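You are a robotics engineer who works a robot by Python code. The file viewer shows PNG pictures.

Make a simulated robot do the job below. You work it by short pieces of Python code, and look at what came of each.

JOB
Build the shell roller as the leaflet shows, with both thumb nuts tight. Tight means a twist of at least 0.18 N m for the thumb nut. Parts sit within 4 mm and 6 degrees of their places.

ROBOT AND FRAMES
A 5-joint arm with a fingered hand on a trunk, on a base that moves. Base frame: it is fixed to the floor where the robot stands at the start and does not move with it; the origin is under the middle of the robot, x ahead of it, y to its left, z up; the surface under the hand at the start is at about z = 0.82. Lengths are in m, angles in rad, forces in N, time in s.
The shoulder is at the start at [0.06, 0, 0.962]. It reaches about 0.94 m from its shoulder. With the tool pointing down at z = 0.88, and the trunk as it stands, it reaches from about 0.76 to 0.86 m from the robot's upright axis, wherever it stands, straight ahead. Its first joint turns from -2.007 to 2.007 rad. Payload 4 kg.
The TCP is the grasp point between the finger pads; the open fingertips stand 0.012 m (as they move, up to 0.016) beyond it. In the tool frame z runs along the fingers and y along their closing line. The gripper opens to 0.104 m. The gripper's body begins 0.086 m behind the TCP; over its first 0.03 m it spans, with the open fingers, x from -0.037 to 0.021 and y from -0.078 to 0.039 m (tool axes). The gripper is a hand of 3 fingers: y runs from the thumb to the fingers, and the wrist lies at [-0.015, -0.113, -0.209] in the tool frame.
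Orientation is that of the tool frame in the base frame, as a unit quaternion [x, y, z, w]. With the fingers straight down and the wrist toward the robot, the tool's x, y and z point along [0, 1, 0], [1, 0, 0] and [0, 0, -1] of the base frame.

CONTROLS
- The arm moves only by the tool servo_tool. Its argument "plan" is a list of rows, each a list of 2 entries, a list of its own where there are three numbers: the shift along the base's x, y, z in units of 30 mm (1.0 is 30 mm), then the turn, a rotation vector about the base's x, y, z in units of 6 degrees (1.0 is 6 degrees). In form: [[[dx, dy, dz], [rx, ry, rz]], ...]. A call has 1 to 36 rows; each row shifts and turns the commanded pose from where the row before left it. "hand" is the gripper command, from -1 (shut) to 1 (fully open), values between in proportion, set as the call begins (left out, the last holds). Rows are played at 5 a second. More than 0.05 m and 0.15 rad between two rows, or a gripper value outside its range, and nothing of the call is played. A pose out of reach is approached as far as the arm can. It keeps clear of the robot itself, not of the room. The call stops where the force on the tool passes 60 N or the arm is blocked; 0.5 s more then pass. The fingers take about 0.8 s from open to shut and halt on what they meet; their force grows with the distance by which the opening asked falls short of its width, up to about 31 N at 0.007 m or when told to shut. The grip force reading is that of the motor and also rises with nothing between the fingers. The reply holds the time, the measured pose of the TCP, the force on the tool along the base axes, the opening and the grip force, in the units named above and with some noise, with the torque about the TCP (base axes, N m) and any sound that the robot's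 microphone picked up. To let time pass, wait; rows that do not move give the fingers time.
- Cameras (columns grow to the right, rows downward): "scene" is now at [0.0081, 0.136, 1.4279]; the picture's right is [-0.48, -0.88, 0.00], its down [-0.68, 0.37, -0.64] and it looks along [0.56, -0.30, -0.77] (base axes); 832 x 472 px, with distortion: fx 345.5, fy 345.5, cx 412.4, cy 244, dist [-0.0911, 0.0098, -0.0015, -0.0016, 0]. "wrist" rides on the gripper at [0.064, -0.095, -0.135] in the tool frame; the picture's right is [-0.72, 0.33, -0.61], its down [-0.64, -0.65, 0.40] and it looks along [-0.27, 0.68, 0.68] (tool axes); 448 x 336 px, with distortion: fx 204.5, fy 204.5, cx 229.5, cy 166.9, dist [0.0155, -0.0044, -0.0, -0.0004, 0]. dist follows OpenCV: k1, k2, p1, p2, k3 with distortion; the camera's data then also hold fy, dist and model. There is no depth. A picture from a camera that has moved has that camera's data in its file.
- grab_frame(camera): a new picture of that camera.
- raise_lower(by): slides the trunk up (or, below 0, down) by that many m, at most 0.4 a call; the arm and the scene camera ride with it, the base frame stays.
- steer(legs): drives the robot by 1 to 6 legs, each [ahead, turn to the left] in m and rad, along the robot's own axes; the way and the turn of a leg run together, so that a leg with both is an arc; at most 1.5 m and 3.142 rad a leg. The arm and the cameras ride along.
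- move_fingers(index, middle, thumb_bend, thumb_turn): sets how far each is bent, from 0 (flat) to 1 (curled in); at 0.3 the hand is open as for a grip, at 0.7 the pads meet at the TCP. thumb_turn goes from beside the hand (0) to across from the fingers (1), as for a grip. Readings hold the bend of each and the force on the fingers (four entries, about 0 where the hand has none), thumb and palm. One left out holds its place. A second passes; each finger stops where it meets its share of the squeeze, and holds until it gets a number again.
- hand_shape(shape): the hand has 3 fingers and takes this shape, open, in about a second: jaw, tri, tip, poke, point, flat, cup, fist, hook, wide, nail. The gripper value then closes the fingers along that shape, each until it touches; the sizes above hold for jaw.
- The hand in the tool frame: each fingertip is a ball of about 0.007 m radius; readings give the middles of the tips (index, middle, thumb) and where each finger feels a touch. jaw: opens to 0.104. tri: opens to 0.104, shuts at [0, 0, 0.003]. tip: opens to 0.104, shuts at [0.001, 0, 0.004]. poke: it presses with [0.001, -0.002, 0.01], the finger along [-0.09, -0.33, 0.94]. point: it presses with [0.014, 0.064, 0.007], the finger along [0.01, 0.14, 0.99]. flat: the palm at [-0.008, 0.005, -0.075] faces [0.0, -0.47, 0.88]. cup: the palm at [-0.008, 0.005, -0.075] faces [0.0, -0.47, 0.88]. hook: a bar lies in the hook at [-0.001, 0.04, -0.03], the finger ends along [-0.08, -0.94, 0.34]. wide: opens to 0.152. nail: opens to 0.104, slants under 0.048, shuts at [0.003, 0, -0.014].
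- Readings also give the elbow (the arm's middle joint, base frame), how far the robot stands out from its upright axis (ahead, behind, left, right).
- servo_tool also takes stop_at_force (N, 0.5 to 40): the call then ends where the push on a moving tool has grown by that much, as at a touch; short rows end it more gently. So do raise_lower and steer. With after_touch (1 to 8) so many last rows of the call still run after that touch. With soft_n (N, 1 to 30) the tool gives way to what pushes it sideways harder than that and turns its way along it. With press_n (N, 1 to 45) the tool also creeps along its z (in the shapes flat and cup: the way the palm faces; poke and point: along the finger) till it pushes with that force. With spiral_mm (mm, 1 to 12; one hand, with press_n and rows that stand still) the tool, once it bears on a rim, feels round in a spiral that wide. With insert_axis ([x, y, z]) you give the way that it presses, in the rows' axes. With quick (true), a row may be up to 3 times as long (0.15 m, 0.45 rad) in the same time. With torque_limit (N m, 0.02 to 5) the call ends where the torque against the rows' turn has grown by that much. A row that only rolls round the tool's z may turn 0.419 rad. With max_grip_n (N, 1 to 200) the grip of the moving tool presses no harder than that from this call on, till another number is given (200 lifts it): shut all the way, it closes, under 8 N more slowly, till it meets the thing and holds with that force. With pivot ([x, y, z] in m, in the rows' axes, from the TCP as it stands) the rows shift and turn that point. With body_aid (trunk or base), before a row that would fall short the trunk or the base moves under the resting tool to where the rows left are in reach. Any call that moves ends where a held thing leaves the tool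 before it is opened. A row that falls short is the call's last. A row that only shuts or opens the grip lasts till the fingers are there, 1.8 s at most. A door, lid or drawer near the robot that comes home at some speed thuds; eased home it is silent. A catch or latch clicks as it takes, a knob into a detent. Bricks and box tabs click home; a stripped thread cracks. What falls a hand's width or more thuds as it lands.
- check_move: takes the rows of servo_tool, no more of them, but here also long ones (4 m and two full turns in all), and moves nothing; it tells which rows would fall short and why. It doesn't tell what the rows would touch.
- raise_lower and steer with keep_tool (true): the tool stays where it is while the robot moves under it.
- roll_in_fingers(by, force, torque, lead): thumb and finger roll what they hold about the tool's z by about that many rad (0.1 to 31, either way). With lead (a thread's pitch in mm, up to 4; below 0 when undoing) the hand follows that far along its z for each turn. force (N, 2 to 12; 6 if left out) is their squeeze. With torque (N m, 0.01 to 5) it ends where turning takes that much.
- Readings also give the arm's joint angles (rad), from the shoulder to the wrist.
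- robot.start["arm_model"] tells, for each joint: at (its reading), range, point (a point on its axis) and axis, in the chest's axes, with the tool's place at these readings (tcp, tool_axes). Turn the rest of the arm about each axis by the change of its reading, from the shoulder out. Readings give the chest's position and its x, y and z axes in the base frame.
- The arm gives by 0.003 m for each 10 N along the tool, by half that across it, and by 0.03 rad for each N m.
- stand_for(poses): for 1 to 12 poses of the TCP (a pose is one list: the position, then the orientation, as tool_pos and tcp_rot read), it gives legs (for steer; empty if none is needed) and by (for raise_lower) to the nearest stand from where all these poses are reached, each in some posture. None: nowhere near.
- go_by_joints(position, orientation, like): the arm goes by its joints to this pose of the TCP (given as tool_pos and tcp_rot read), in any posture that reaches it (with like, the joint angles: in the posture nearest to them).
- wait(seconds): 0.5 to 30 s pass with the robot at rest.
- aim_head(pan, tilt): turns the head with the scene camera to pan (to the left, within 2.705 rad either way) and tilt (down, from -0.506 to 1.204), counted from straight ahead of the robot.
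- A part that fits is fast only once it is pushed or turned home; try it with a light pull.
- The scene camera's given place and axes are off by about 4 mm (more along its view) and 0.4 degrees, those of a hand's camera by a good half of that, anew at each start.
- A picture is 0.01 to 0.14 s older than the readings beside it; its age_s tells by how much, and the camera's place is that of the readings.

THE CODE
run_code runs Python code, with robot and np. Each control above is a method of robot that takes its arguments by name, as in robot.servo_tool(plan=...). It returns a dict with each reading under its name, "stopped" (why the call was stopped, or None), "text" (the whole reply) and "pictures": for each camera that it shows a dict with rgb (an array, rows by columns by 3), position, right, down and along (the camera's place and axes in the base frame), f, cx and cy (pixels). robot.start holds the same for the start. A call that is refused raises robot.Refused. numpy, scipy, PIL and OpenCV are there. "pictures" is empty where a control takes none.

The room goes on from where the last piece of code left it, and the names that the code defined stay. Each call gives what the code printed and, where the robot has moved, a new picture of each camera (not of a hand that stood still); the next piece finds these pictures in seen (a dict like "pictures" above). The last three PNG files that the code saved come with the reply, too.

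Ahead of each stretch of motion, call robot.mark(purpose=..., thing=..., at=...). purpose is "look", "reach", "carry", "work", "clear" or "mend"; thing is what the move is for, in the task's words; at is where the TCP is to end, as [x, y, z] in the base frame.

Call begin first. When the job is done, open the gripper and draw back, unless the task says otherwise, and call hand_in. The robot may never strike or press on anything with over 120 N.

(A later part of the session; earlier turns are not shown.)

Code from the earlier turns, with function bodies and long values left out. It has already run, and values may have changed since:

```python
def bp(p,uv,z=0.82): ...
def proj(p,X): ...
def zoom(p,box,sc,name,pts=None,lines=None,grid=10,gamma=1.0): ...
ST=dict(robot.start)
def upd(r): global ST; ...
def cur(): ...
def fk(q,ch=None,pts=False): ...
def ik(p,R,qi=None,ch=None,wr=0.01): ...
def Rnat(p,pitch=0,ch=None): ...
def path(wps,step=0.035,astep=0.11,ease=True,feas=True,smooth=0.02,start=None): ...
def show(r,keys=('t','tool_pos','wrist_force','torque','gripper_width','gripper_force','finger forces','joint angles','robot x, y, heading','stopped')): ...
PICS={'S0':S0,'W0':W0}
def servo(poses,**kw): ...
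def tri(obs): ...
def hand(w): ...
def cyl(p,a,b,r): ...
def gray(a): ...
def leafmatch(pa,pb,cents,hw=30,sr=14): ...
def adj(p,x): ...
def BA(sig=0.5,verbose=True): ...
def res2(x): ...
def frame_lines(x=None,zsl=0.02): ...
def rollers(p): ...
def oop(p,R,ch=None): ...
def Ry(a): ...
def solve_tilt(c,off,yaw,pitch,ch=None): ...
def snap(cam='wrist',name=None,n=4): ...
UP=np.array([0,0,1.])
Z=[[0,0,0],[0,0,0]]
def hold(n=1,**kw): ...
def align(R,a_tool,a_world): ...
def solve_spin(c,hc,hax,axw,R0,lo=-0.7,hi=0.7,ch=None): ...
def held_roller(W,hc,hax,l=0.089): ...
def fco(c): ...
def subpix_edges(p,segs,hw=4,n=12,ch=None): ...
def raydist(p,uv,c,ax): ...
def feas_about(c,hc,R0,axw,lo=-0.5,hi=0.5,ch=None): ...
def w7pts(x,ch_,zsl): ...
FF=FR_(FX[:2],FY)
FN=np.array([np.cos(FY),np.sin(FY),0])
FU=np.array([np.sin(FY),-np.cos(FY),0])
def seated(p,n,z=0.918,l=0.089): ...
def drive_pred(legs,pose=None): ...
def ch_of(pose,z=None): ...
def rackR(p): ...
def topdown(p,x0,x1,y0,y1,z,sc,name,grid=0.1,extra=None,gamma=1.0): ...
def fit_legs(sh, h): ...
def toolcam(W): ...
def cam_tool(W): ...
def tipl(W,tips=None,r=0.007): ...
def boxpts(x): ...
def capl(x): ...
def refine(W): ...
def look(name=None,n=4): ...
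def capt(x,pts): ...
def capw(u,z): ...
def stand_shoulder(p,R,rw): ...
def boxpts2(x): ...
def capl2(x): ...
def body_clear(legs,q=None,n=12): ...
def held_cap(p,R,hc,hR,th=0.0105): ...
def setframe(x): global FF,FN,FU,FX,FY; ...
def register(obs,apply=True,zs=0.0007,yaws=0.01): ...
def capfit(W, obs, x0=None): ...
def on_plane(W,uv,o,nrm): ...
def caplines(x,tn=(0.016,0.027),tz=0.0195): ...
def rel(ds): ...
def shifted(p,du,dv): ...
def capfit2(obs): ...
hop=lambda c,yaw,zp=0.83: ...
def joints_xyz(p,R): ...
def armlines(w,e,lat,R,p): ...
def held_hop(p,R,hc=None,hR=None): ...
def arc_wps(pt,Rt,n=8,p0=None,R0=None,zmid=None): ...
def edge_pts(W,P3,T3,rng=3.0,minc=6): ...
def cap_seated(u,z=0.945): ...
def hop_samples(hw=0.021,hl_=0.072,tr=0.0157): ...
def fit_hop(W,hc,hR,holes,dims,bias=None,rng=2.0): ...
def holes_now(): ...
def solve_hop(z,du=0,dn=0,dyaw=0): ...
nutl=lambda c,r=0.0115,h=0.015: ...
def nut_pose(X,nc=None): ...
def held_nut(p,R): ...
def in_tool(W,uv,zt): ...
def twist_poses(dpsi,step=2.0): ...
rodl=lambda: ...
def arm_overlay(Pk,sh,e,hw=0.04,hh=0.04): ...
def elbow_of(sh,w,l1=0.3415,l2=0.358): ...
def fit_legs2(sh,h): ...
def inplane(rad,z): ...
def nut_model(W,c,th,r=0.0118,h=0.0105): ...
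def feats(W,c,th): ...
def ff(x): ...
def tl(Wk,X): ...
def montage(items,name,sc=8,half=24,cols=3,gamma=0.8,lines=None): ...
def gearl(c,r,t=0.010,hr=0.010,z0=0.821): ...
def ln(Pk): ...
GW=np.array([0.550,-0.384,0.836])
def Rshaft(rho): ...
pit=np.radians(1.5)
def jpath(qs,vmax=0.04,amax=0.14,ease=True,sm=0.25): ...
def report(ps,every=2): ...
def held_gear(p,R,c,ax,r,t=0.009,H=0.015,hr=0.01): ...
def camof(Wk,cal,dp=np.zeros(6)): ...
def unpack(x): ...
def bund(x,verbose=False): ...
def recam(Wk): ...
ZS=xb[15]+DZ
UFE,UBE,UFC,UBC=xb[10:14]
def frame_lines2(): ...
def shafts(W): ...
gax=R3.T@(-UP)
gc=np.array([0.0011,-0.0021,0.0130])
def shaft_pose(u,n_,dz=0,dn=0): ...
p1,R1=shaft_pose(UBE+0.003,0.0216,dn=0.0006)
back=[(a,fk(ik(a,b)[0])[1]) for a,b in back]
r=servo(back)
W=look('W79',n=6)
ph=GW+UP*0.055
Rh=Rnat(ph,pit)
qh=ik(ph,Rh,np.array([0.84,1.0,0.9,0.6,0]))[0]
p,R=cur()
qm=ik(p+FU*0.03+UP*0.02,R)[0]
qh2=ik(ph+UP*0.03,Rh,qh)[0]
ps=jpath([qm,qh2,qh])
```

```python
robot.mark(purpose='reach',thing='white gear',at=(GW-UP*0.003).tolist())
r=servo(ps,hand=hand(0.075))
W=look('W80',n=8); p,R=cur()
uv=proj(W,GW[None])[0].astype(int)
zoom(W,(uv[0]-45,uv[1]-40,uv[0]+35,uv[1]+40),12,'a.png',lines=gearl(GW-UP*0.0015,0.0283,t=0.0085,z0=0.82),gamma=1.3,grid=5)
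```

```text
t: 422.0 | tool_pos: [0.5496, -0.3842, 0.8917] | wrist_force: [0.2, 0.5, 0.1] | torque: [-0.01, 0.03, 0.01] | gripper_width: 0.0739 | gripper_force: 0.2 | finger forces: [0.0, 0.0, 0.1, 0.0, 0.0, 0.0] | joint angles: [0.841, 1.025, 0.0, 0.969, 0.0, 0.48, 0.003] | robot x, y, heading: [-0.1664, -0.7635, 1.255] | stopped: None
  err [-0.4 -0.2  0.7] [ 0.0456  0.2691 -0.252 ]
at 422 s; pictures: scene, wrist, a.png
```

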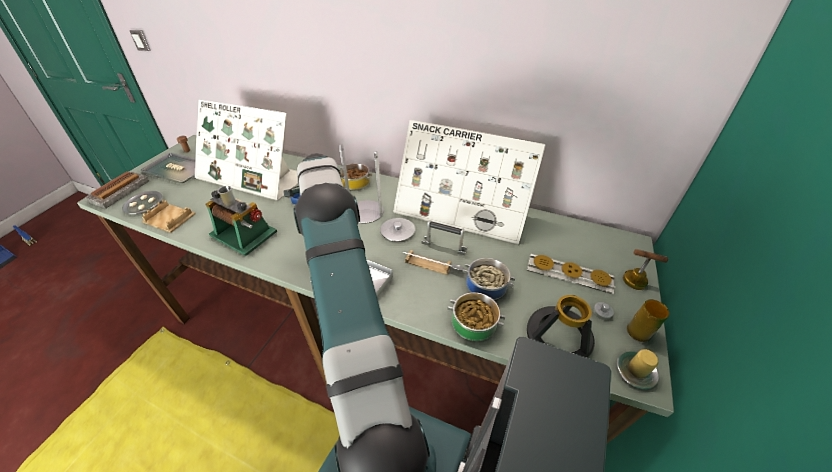

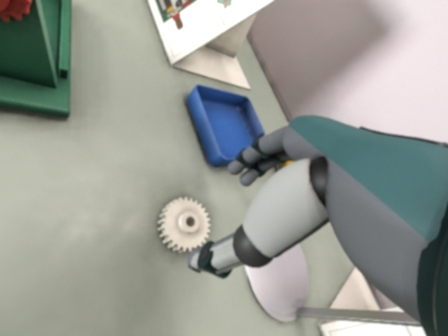

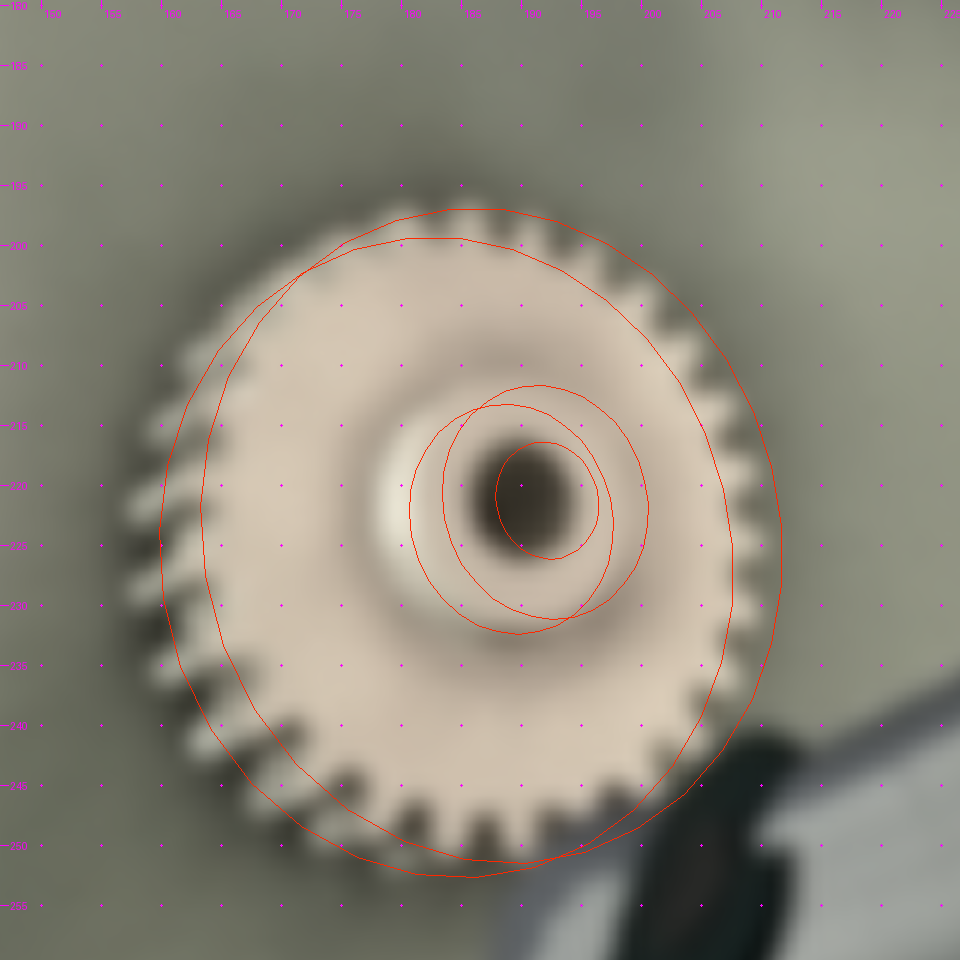

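```python
def blob(Wk,uv,rad=6):
    g_=np.asarray(Wk['rgb'],float).mean(2); uv=np.array(uv,float)
    for it in range(4):
        yy,xx=np.mgrid[0:g_.shape[0],0:g_.shape[1]]; m=(xx-uv[0])**2+(yy-uv[1])**2<rad**2
        hi=np.percentile(g_[m],90); lo=g_[m].min(); w=np.clip((hi*0.6+lo*0.4-g_)/((hi-lo)*0.3),0,1)*m
        uv=np.array([(w*xx).sum(),(w*yy).sum()])/w.sum()
    return uv
ob=[(PICS[k],blob(PICS[k],uv,7)) for k,uv in [('W75',(286.5,58)),('W76',(299.5,36)),('W77',(304,29.5)),('W79',(286,46)),('W80',(190.2,221.2))]]
print([np.round(o[1],1) for o in ob]); t_=tri(ob); print(t_)
for z in (0.8345,0.837): print(bp(W,ob[-1][1],z))
```

```text
[array([286.5,  58.4]), array([298.4,  36. ]), array([303.9,  29.3]), array([285.7,  46.4]), array([189.8, 221.2])]
(array([ 0.5476, -0.3827,  0.8348]), [[-0.3, 0.2], [0.5, 0.2], [-0.4, -0.7], [0.3, 0.4], [0.2, 0.1]])
[ 0.5477 -0.3826  0.8345]
[ 0.5461 -0.3823  0.837 ]
at 422 s; pictures: none, as the robot has not moved
```

```python
GW=np.array([0.5476,-0.3827,0.8348])
pg=np.r_[GW[:2],0.833]; Rg=Rnat(pg,pit); pg=pg-Rg@np.array([0.0005,-0.0005,0.0])*[1,1,0]
r=servo(path([(pg+UP*0.02,Rg),(pg+UP*0.007,Rg)],step=0.016))
W=look('W81',n=6); p,R=cur(); print(R.T@(bp(W,blob(W,proj(W,GW[None])[0],8),0.8348)-p),ST['fingertips'])
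ps=[(pg+UP*d,Rg) for d in np.arange(0.005,-0.0041,-0.0015)]
r=servo(ps,stop_at_force=2)
W=look('W82',n=8); p,R=cur(); uvh=blob(W,proj(W,GW[None])[0],8); print(uvh,R.T@(bp(W,uvh,0.8348)-p),ST['fingertips'])
zoom(W,(170,155,270,265),9,'a.png',lines=gearl(GW,0.0283,t=0.0085,z0=0.8205),gamma=1.0,grid=5)
```

```text
t: 423.4 | tool_pos: [0.5497, -0.3833, 0.838] | wrist_force: [0.2, -0.2, -0.3] | torque: [-0.03, 0.02, 0.02] | gripper_width: 0.0739 | gripper_force: 0.0 | finger forces: [0.0, 0.0, 0.1, 0.1, 0.1, 0.0] | joint angles: [0.838, 1.101, 0.0, 0.97, 0.0, 0.4, -0.002] | robot x, y, heading: [-0.1664, -0.7635, 1.255] | stopped: None
  err [ 1.44   -0.3465 -2.    ] [0.0567 0.2743 0.0059]
[ 0.0009 -0.0016  0.0042] [[0.0058, 0.0446, 0.0038], [-0.0116, 0.044, 0.0041], [0.0002, -0.046, 0.0039]]
t: 425.5 | tool_pos: [0.5476, -0.3826, 0.8333] | wrist_force: [0.0, -0.2, -0.7] | torque: [0.03, 0.01, 0.0] | gripper_width: 0.0734 | gripper_force: 0.0 | finger forces: [0.0, 0.0, 0.0, 0.1, 0.1, 0.0] | joint angles: [0.838, 1.103, 0.0, 0.991, 0.0, 0.372, -0.002] | robot x, y, heading: [-0.1664, -0.7635, 1.255] | stopped: stopped in row 7: the force on the tool changed by as much as was asked; the commanded pose now lies on the row's line, as far along as the tool got
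  err [-0.66    0.3535  4.3   ] [ 0.0758 -0.3078  0.1808]
[225.9968 204.222 ] [ 0.0003  0.0004 -0.0013] [[0.0058, 0.0446, 0.0038], [-0.0116, 0.044, 0.0041], [-0.0001, -0.0447, 0.0027]]
at 425 s; pictures: scene, wrist, a.png
```

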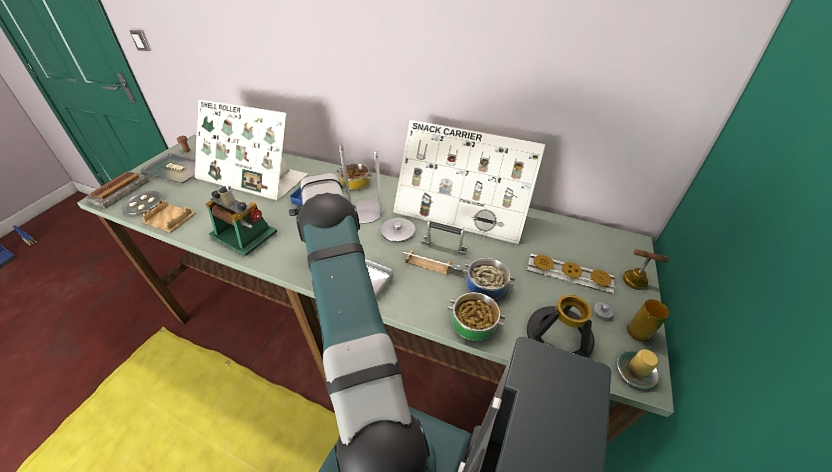

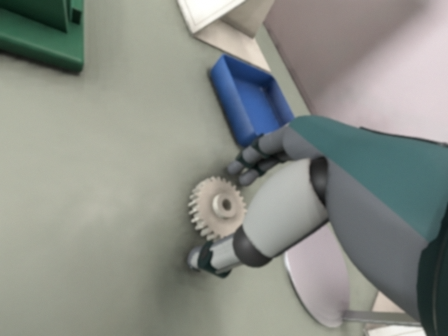

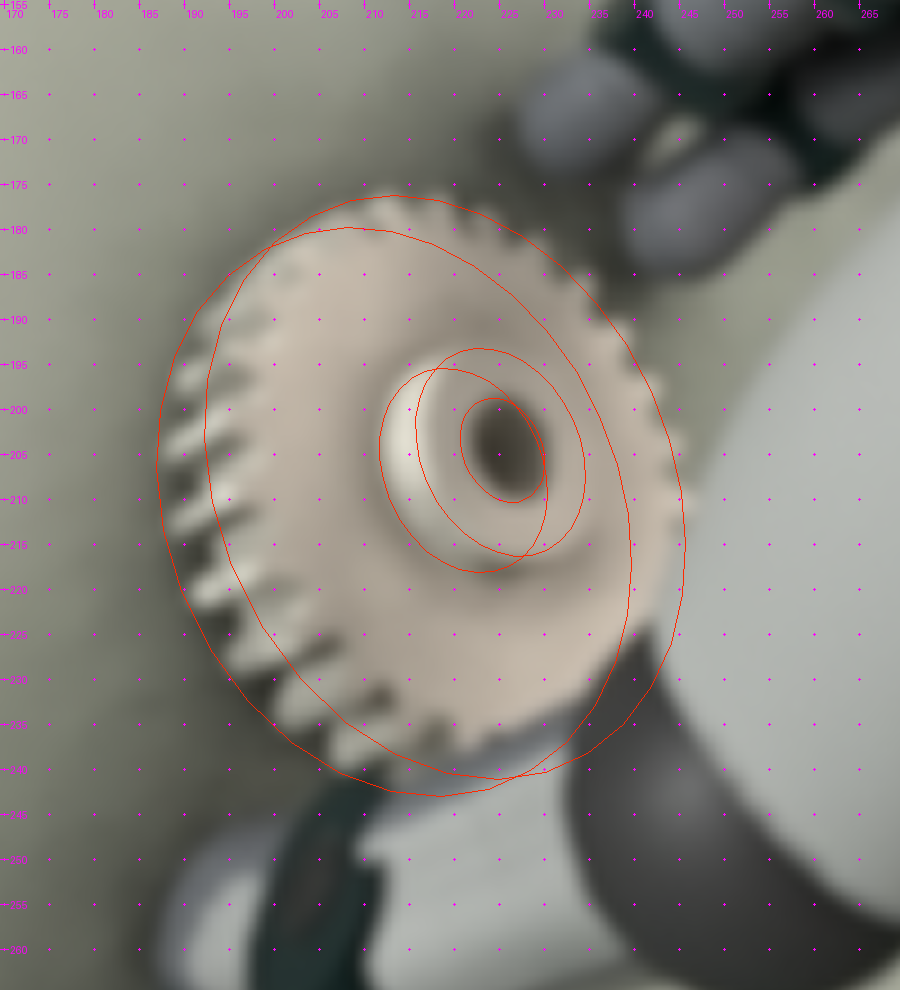

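```python
r=upd(robot.servo_tool(plan=rel([-UP*0.0008])+[Z]*6,hand=-1,max_grip_n=14)); show(r); print(ST.get('touch'),ST['fingertips'],ST.get('mean force'))
W=look('W83',n=8); p,R=cur()
zoom(W,(170,155,270,265),9,'a.png',lines=gearl(GW,0.0283,t=0.0085,z0=0.8205),gamma=1.0,grid=5)
gax=R.T@(-UP); uvh=blob(W,(226,204),8); gc=in_tool(W,uvh,-0.0013)+gax*0.0143; print(uvh,gc)
p1,R1,t=solve_spin(FF(UFE+0.025,-0.0216,0.916),gc,gax,-FU,Rshaft(np.radians(40)))
q1,e,er=ik(p1,R1,np.array([0.58,0.85,1.6,-0.45,2.35])); print(q1,e,er)
qa=ik(p+UP*0.07,R)[0]
pm,Rm,_=solve_spin(FF(0.17,0.0,0.94),gc,gax,-FU,Rshaft(np.radians(40))); qm=ik(pm,Rm,q1)[0]
ps=jpath([qa,qm,q1]); print(len(ps)); report(ps)
```

```text
t: 428.0 | tool_pos: [0.5476, -0.3835, 0.8338] | wrist_force: [0.1, 0.4, -1.3] | torque: [0.0, 0.04, 0.0] | gripper_width: 0.0417 | gripper_force: 14.5 | finger forces: [9.4, 4.4, 0.1, 0.1, 13.9, 0.0] | joint angles: [0.84, 1.101, 0.0, 0.993, 0.0, 0.368, -0.003] | robot x, y, heading: [-0.1664, -0.7635, 1.255] | stopped: None
[[0.0059, 0.0223, 0.0046], [-0.0086, 0.0215, 0.0041], [0.0014, -0.0248, 0.0037]] [[0.0068, 0.0271, 0.0036], [-0.0106, 0.0263, 0.0038], [-0.0004, -0.031, 0.0031]] [0.24, 0.14, 0.23]
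[224.2206 203.9054] [ 0.0019 -0.0009  0.013 ]
[ 0.5892  0.7761  1.8065 -0.5118  2.314 ] 2.1333355472371574e-08 0.00010243915750568518
20
tipI[177 177 838] tipT[223 145 838] knuck[168 201 900] thb[247 123 917] cam[235  44 987] wrist[ 300   96 1054]
tipI[171 169 886] tipT[213 134 883] knuck[167 196 947] thb[241 113 961] cam[ 228   37 1036] wrist[ 301   87 1096]
tipI[156 151 889] tipT[190 108 884] knuck[167 183 947] thb[227  89 959] cam[ 214   24 1043] wrist[ 304   64 1085]
tipI[145 132 891] tipT[171  84 886] knuck[171 167 941] thb[216  66 956] cam[ 209   13 1049] wrist[ 309   40 1071]
tipI[138 113 894] tipT[156  61 892] knuck[178 149 934] thb[210  44 956] cam[ 212    3 1055] wrist[ 318   16 1057]
tipI[137  94 899] tipT[147  39 903] knuck[188 127 927] thb[209  22 958] cam[ 223   -5 1061] wrist[ 329   -9 1044]
tipI[141  74 906] tipT[145  20 917] knuck[200 103 919] thb[214   1 963] cam[ 243  -13 1065] wrist[ 342  -35 1032]
tipI[150  54 913] tipT[150   2 932] knuck[212  77 911] thb[224 -18 969] cam[ 270  -21 1066] wrist[ 358  -60 1021]
tipI[161  32 920] tipT[160 -15 948] knuck[224  47 904] thb[237 -38 975] cam[ 299  -30 1062] wrist[ 375  -86 1012]
tipI[149   7 908] tipT[148 -35 945] knuck[211  15 884] thb[227 -57 968] cam[ 298  -38 1046] wrist[ 365 -107 1000]
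tipI[136  -2 899] tipT[136 -42 937] knuck[198   5 874] thb[215 -63 962] cam[ 285  -40 1039] wrist[ 352 -112  996]
at 428 s; pictures: scene, wrist, a.png
```

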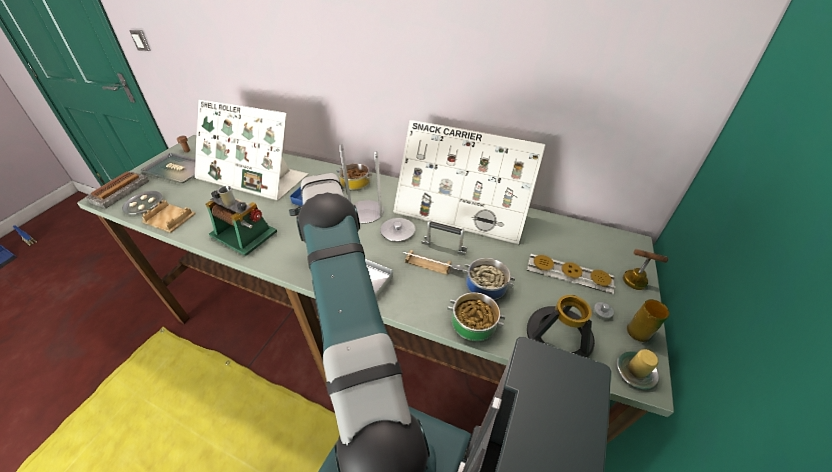

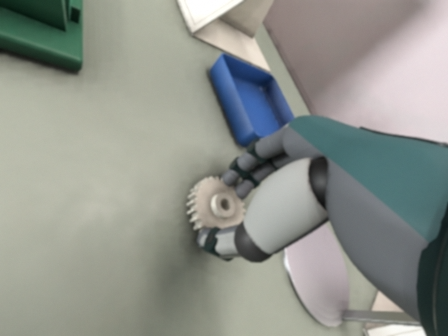

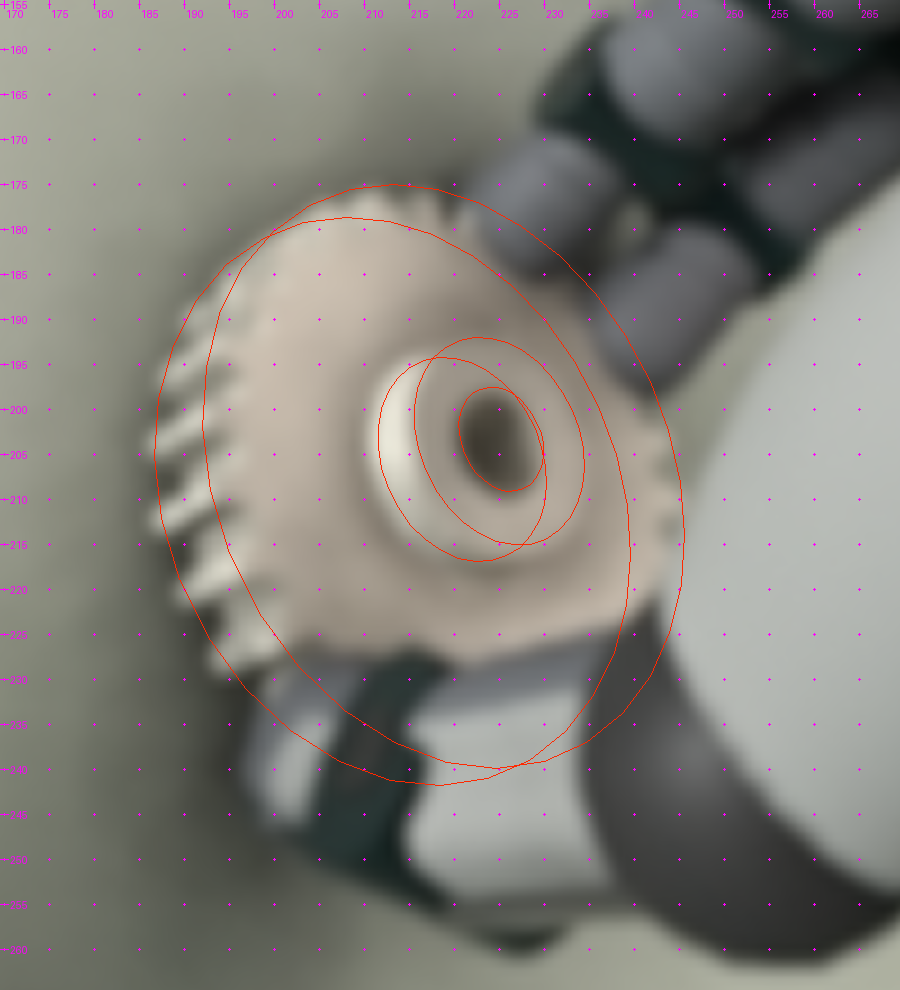

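```python
robot.mark(purpose='carry',thing='white gear',at=FF(0.085,-0.0216,0.916).tolist())
r=servo([(p+UP*0.004,R)]+ps,max_grip_n=20); print(ST.get('touch'),ST['fingertips'])
W=look('W84',n=10); p,R=cur(); uvh=blob(W,(224.5,204),8); print(uvh, fco(p+R@gc))
zoom(W,(130,130,290,300),6,'a.png',lines=held_gear(p,R,gc,gax,0.0283,t=0.0083,H=0.0143)+shafts(W)+frame_lines2(),gamma=0.7)
zoom(W,(160,155,260,265),9,'b.png',gamma=0.8,grid=5)
```

```text
t: 432.8 | tool_pos: [0.4011, -0.2564, 0.9151] | wrist_force: [-0.1, 0.0, -0.8] | torque: [-0.03, 0.01, 0.01] | gripper_width: 0.0387 | gripper_force: 20.2 | finger forces: [14.1, 6.0, 0.0, 0.0, 19.7, 0.1] | joint angles: [0.59, 0.782, 0.0, 1.805, 0.0, -0.518, 2.309] | robot x, y, heading: [-0.1664, -0.7635, 1.255] | stopped: None
  err [0.5884 1.128  0.7468] [-0.1749 -0.2733  0.2738]
[[0.0061, 0.023, 0.0037], [-0.0091, 0.0211, 0.0045], [0.0012, -0.0248, 0.0031]] [[0.0068, 0.0271, 0.0036], [-0.0111, 0.0247, 0.0042], [0.0007, -0.0303, 0.0028]]
[223.8336 203.9129] [ 0.1322 -0.0216  0.9168]
at 433 s; pictures: scene, wrist, a.png, b.png
```

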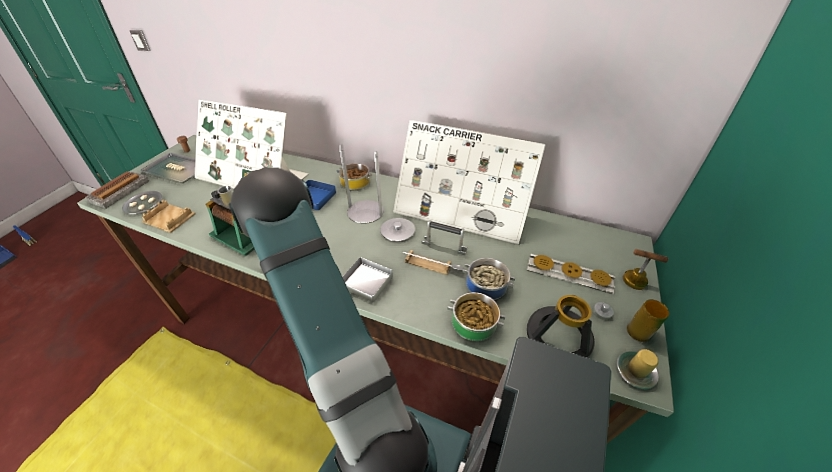

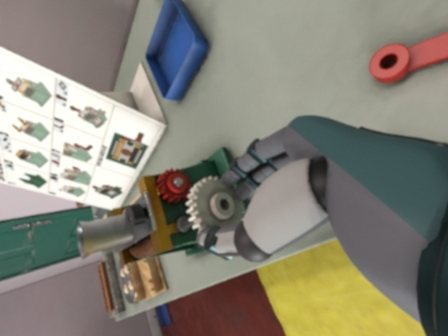

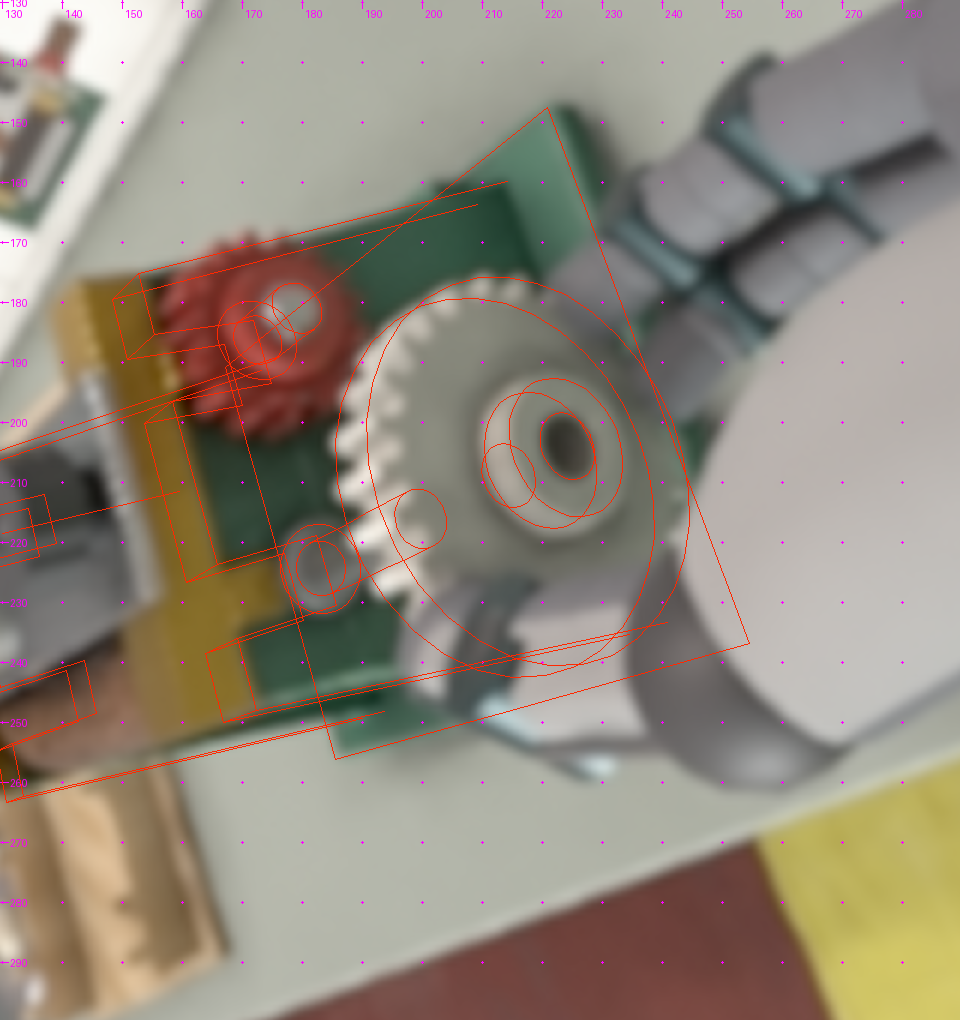

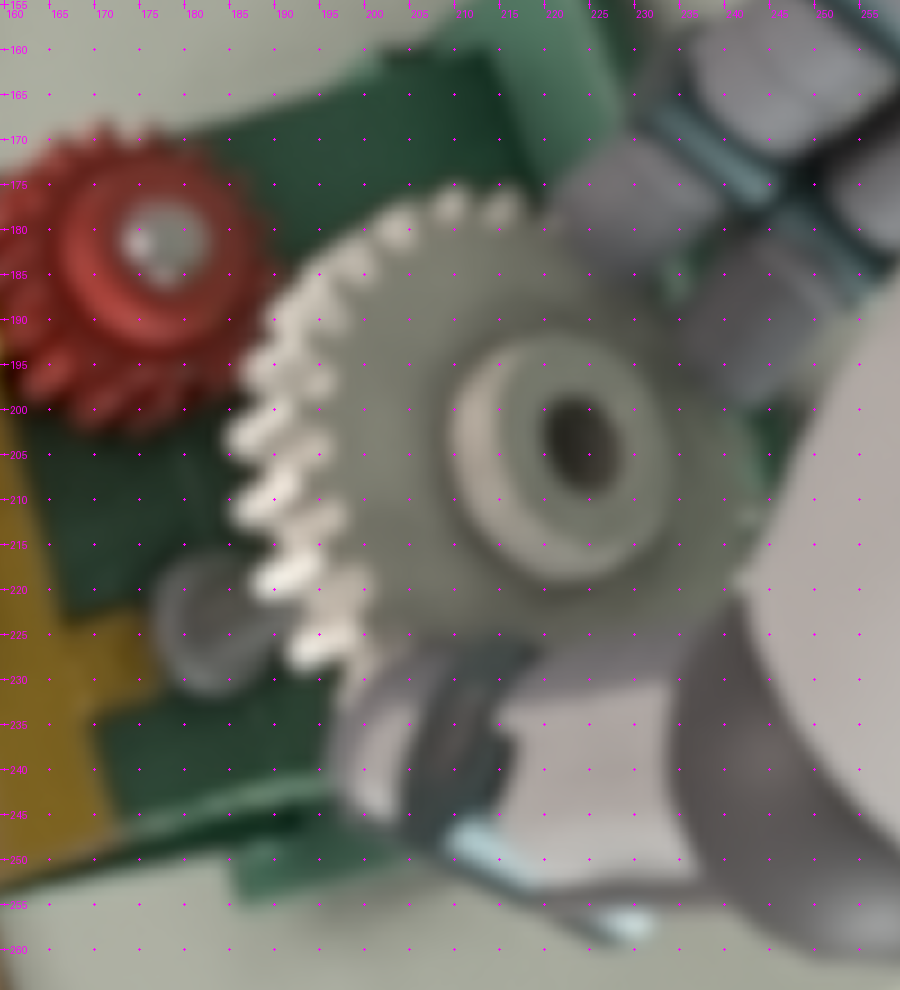

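```python
gc=in_tool(W,uvh,-0.0013)+gax*0.0143
kw=dict(dz=-0.0022,dn=0.0006)
p1,R1=shaft_pose(UFE+0.003,-0.0216,**kw)
r=servo(path([(p1+FU*0.004,R1),(p1,R1)],step=0.007)+[(p1,R1)])
W=look('W85',n=4); p,R=cur(); print(fco(p+R@gc))
ps=[shaft_pose(u,-0.0216,**kw) for u in np.r_[UFE+0.002,np.arange(UFE+0.001,UFC-0.006,-0.0025)]]
r=servo(ps,stop_at_force=3)
W=look('W86',n=8); p,R=cur(); print(fco(p+R@gc),ST.get('touch'))
zoom(W,(150,140,290,290),6.5,'a.png',lines=held_gear(p,R,gc,gax,0.0283,t=0.0083,H=0.0143)+shafts(W),gamma=0.7)
```

```text
t: 434.5 | tool_pos: [0.4093, -0.2383, 0.9124] | wrist_force: [-0.1, 0.1, -0.1] | torque: [0.0, -0.01, -0.01] | gripper_width: 0.0387 | gripper_force: 19.9 | finger forces: [14.1, 6.1, 0.0, 0.0, 19.7, 0.1] | joint angles: [0.576, 0.817, 0.0, 1.724, 0.0, -0.452, 2.346] | robot x, y, heading: [-0.1664, -0.7635, 1.255] | stopped: None
  err [-0.6967 -0.6179 -0.7487] [-0.0855  0.2513 -0.1736]
[ 0.1122 -0.021   0.9144]
t: 437.8 | tool_pos: [0.4212, -0.2137, 0.9132] | wrist_force: [1.6, -0.2, 1.2] | torque: [0.01, -0.01, 0.01] | gripper_width: 0.0383 | gripper_force: 19.7 | finger forces: [13.1, 6.8, 0.1, 0.0, 18.6, 0.1] | joint angles: [0.555, 0.864, 0.0, 1.62, 0.0, -0.389, 2.384] | robot x, y, heading: [-0.1664, -0.7635, 1.255] | stopped: stopped in row 14: the force on the tool changed by as much as was asked; the commanded pose now lies on the row's line, as far along as the tool got
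  err [ -6.0211 -14.3237  -0.018 ] [-0.1136 -1.0698  0.0127]
[ 0.0856 -0.0215  0.9152] [[0.0057, 0.0227, 0.0045], [-0.0085, 0.0204, 0.0034], [0.0019, -0.0262, 0.0042]]
at 438 s; pictures: scene, wrist, a.png
```

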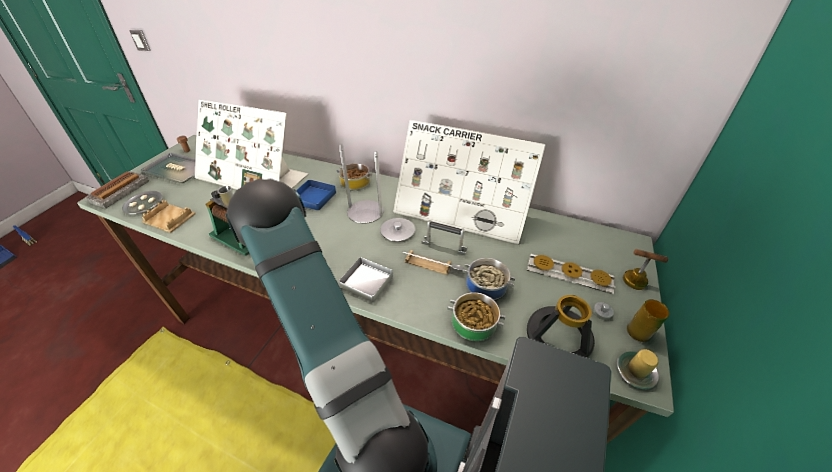

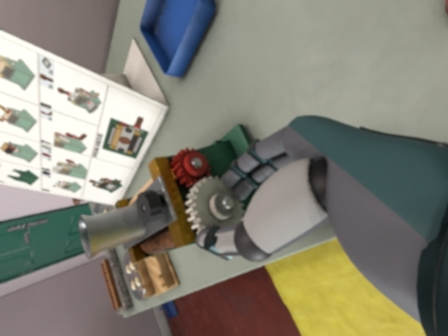

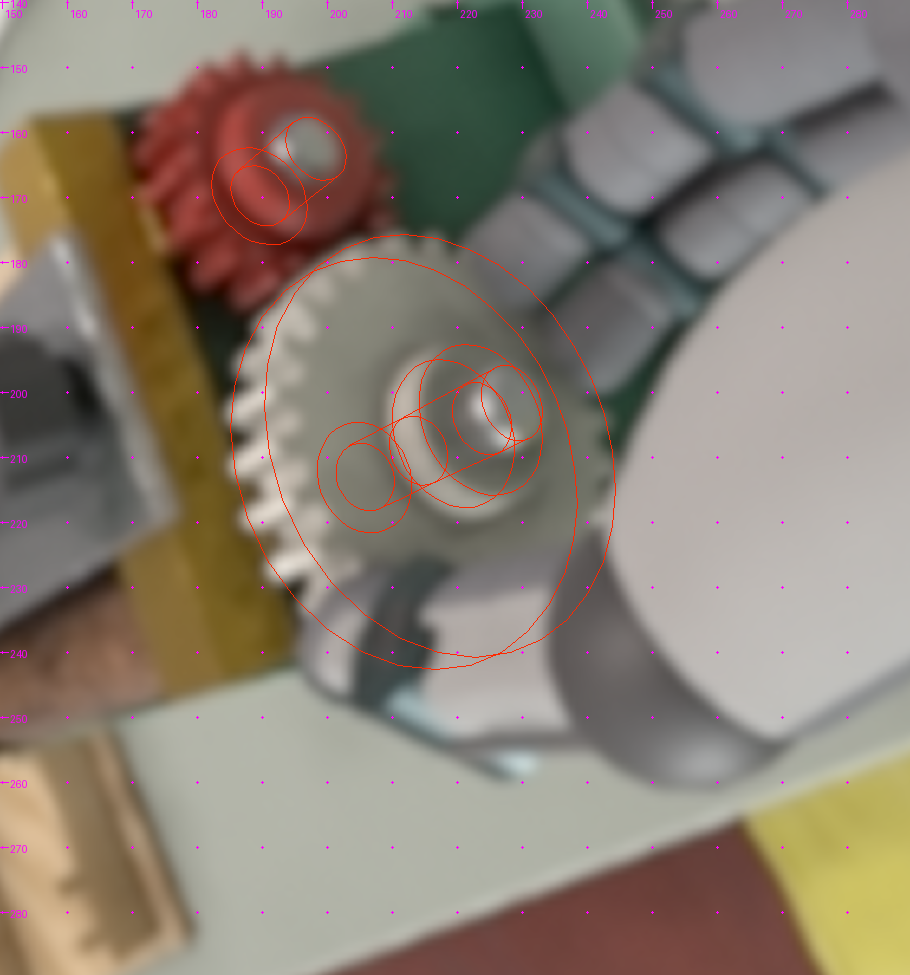

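```python
robot.mark(purpose='work',thing='white gear',at=shaft_pose(0.0725,-0.0216)[0].tolist())
kw=dict(dz=-0.0017,dn=0.0009)
ps=[shaft_pose(u,-0.0216,**kw) for u in np.arange(0.0855,0.0675,-0.002)]
r=servo(ps,stop_at_force=5)
W=look('W87',n=8); p,R=cur(); print(fco(p+R@gc),ST.get('touch'))
zoom(W,(150,130,280,270),7,'a.png',gamma=0.7)
```

```text
t: 440.3 | tool_pos: [0.4254, -0.2026, 0.9136] | wrist_force: [0.2, -2.5, 0.6] | torque: [-0.03, -0.04, -0.02] | gripper_width: 0.0383 | gripper_force: 19.5 | finger forces: [13.3, 6.2, 0.0, 0.0, 19.4, 0.0] | joint angles: [0.55, 0.883, 0.0, 1.562, 0.0, -0.339, 2.396] | robot x, y, heading: [-0.1664, -0.7635, 1.255] | stopped: stopped in row 9: the force on the tool changed by as much as was asked; the commanded pose now lies on the row's line, as far along as the tool got
  err [-2.1207 -3.1559 -0.1173] [-0.1577 -0.0059  0.0641]
[ 0.0734 -0.0212  0.9155] [[0.0061, 0.0229, 0.0038], [-0.0087, 0.0212, 0.0041], [0.0005, -0.0245, 0.0037]]
at 440 s; pictures: scene, wrist, a.png
```

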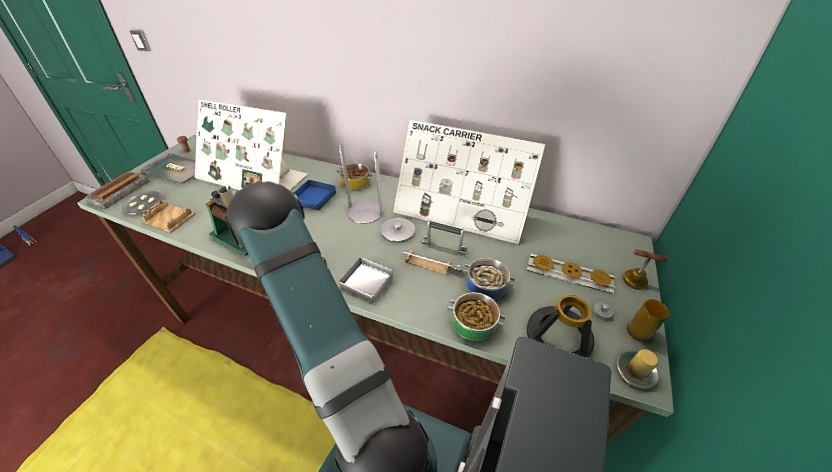

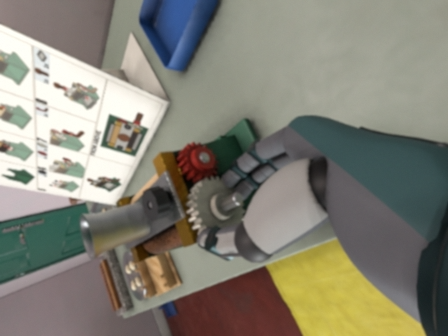

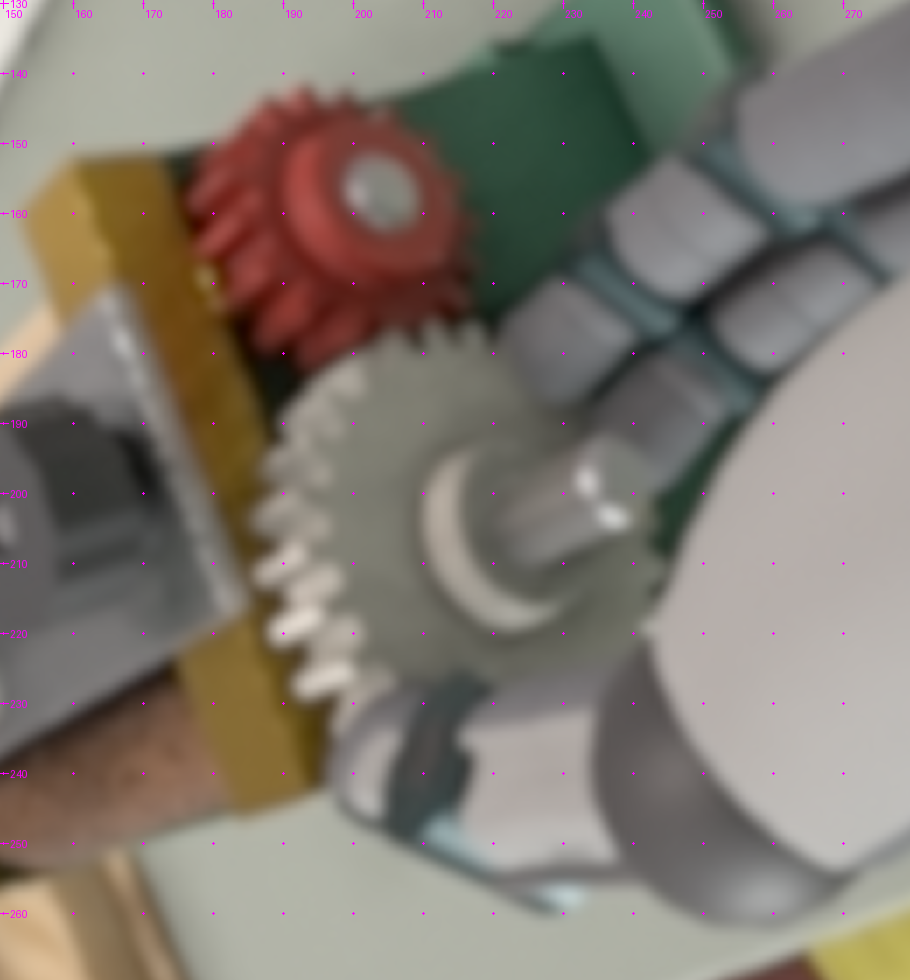

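```python
p,R=cur()
robot.mark(purpose='clear',thing='white gear',at=(p+FU*0.06).tolist())
r=hold(2,hand=hand(0.064),max_grip_n=200)
p,R=cur()
back=[(p+FU*d,R) for d in (0.006,0.02,0.04,0.055)]
back=[(a,fk(ik(a,b)[0])[1]) for a,b in back]
r=servo(back); W=look('W88',n=8)
zoom(W,(110,120,260,280),6,'a.png',gamma=0.7,lines=shafts(W))
zoom(PICS['W84'],(355,10,448,100),10,'b.png',gamma=0.7,grid=5)
zoom(PICS['W73'],(150,270,230,336),11,'c.png',gamma=0.7,grid=5)
```

```text
t: 441.7 | tool_pos: [0.4256, -0.2022, 0.9123] | wrist_force: [-0.8, 0.9, -0.5] | torque: [-0.03, -0.01, 0.01] | gripper_width: 0.0647 | gripper_force: 0.2 | finger forces: [0.0, 0.0, 0.1, 0.0, 0.1, 0.1] | joint angles: [0.548, 0.885, 0.0, 1.56, 0.0, -0.337, 2.396] | robot x, y, heading: [-0.1664, -0.7635, 1.255] | stopped: None
t: 443.1 | tool_pos: [0.4013, -0.2514, 0.9125] | wrist_force: [0.4, 0.9, 0.0] | torque: [0.0, 0.0, 0.01] | gripper_width: 0.0647 | gripper_force: 0.1 | finger forces: [0.0, 0.0, 0.0, 0.0, 0.0, 0.0] | joint angles: [0.581, 0.785, 0.0, 1.778, 0.0, -0.457, 2.379] | robot x, y, heading: [-0.1664, -0.7635, 1.255] | stopped: None
  err [-1.6206  0.9063  0.2   ] [ 0.1663 -0.0909  0.1293]
at 443 s; pictures: scene, wrist, a.png, b.png, c.png
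```

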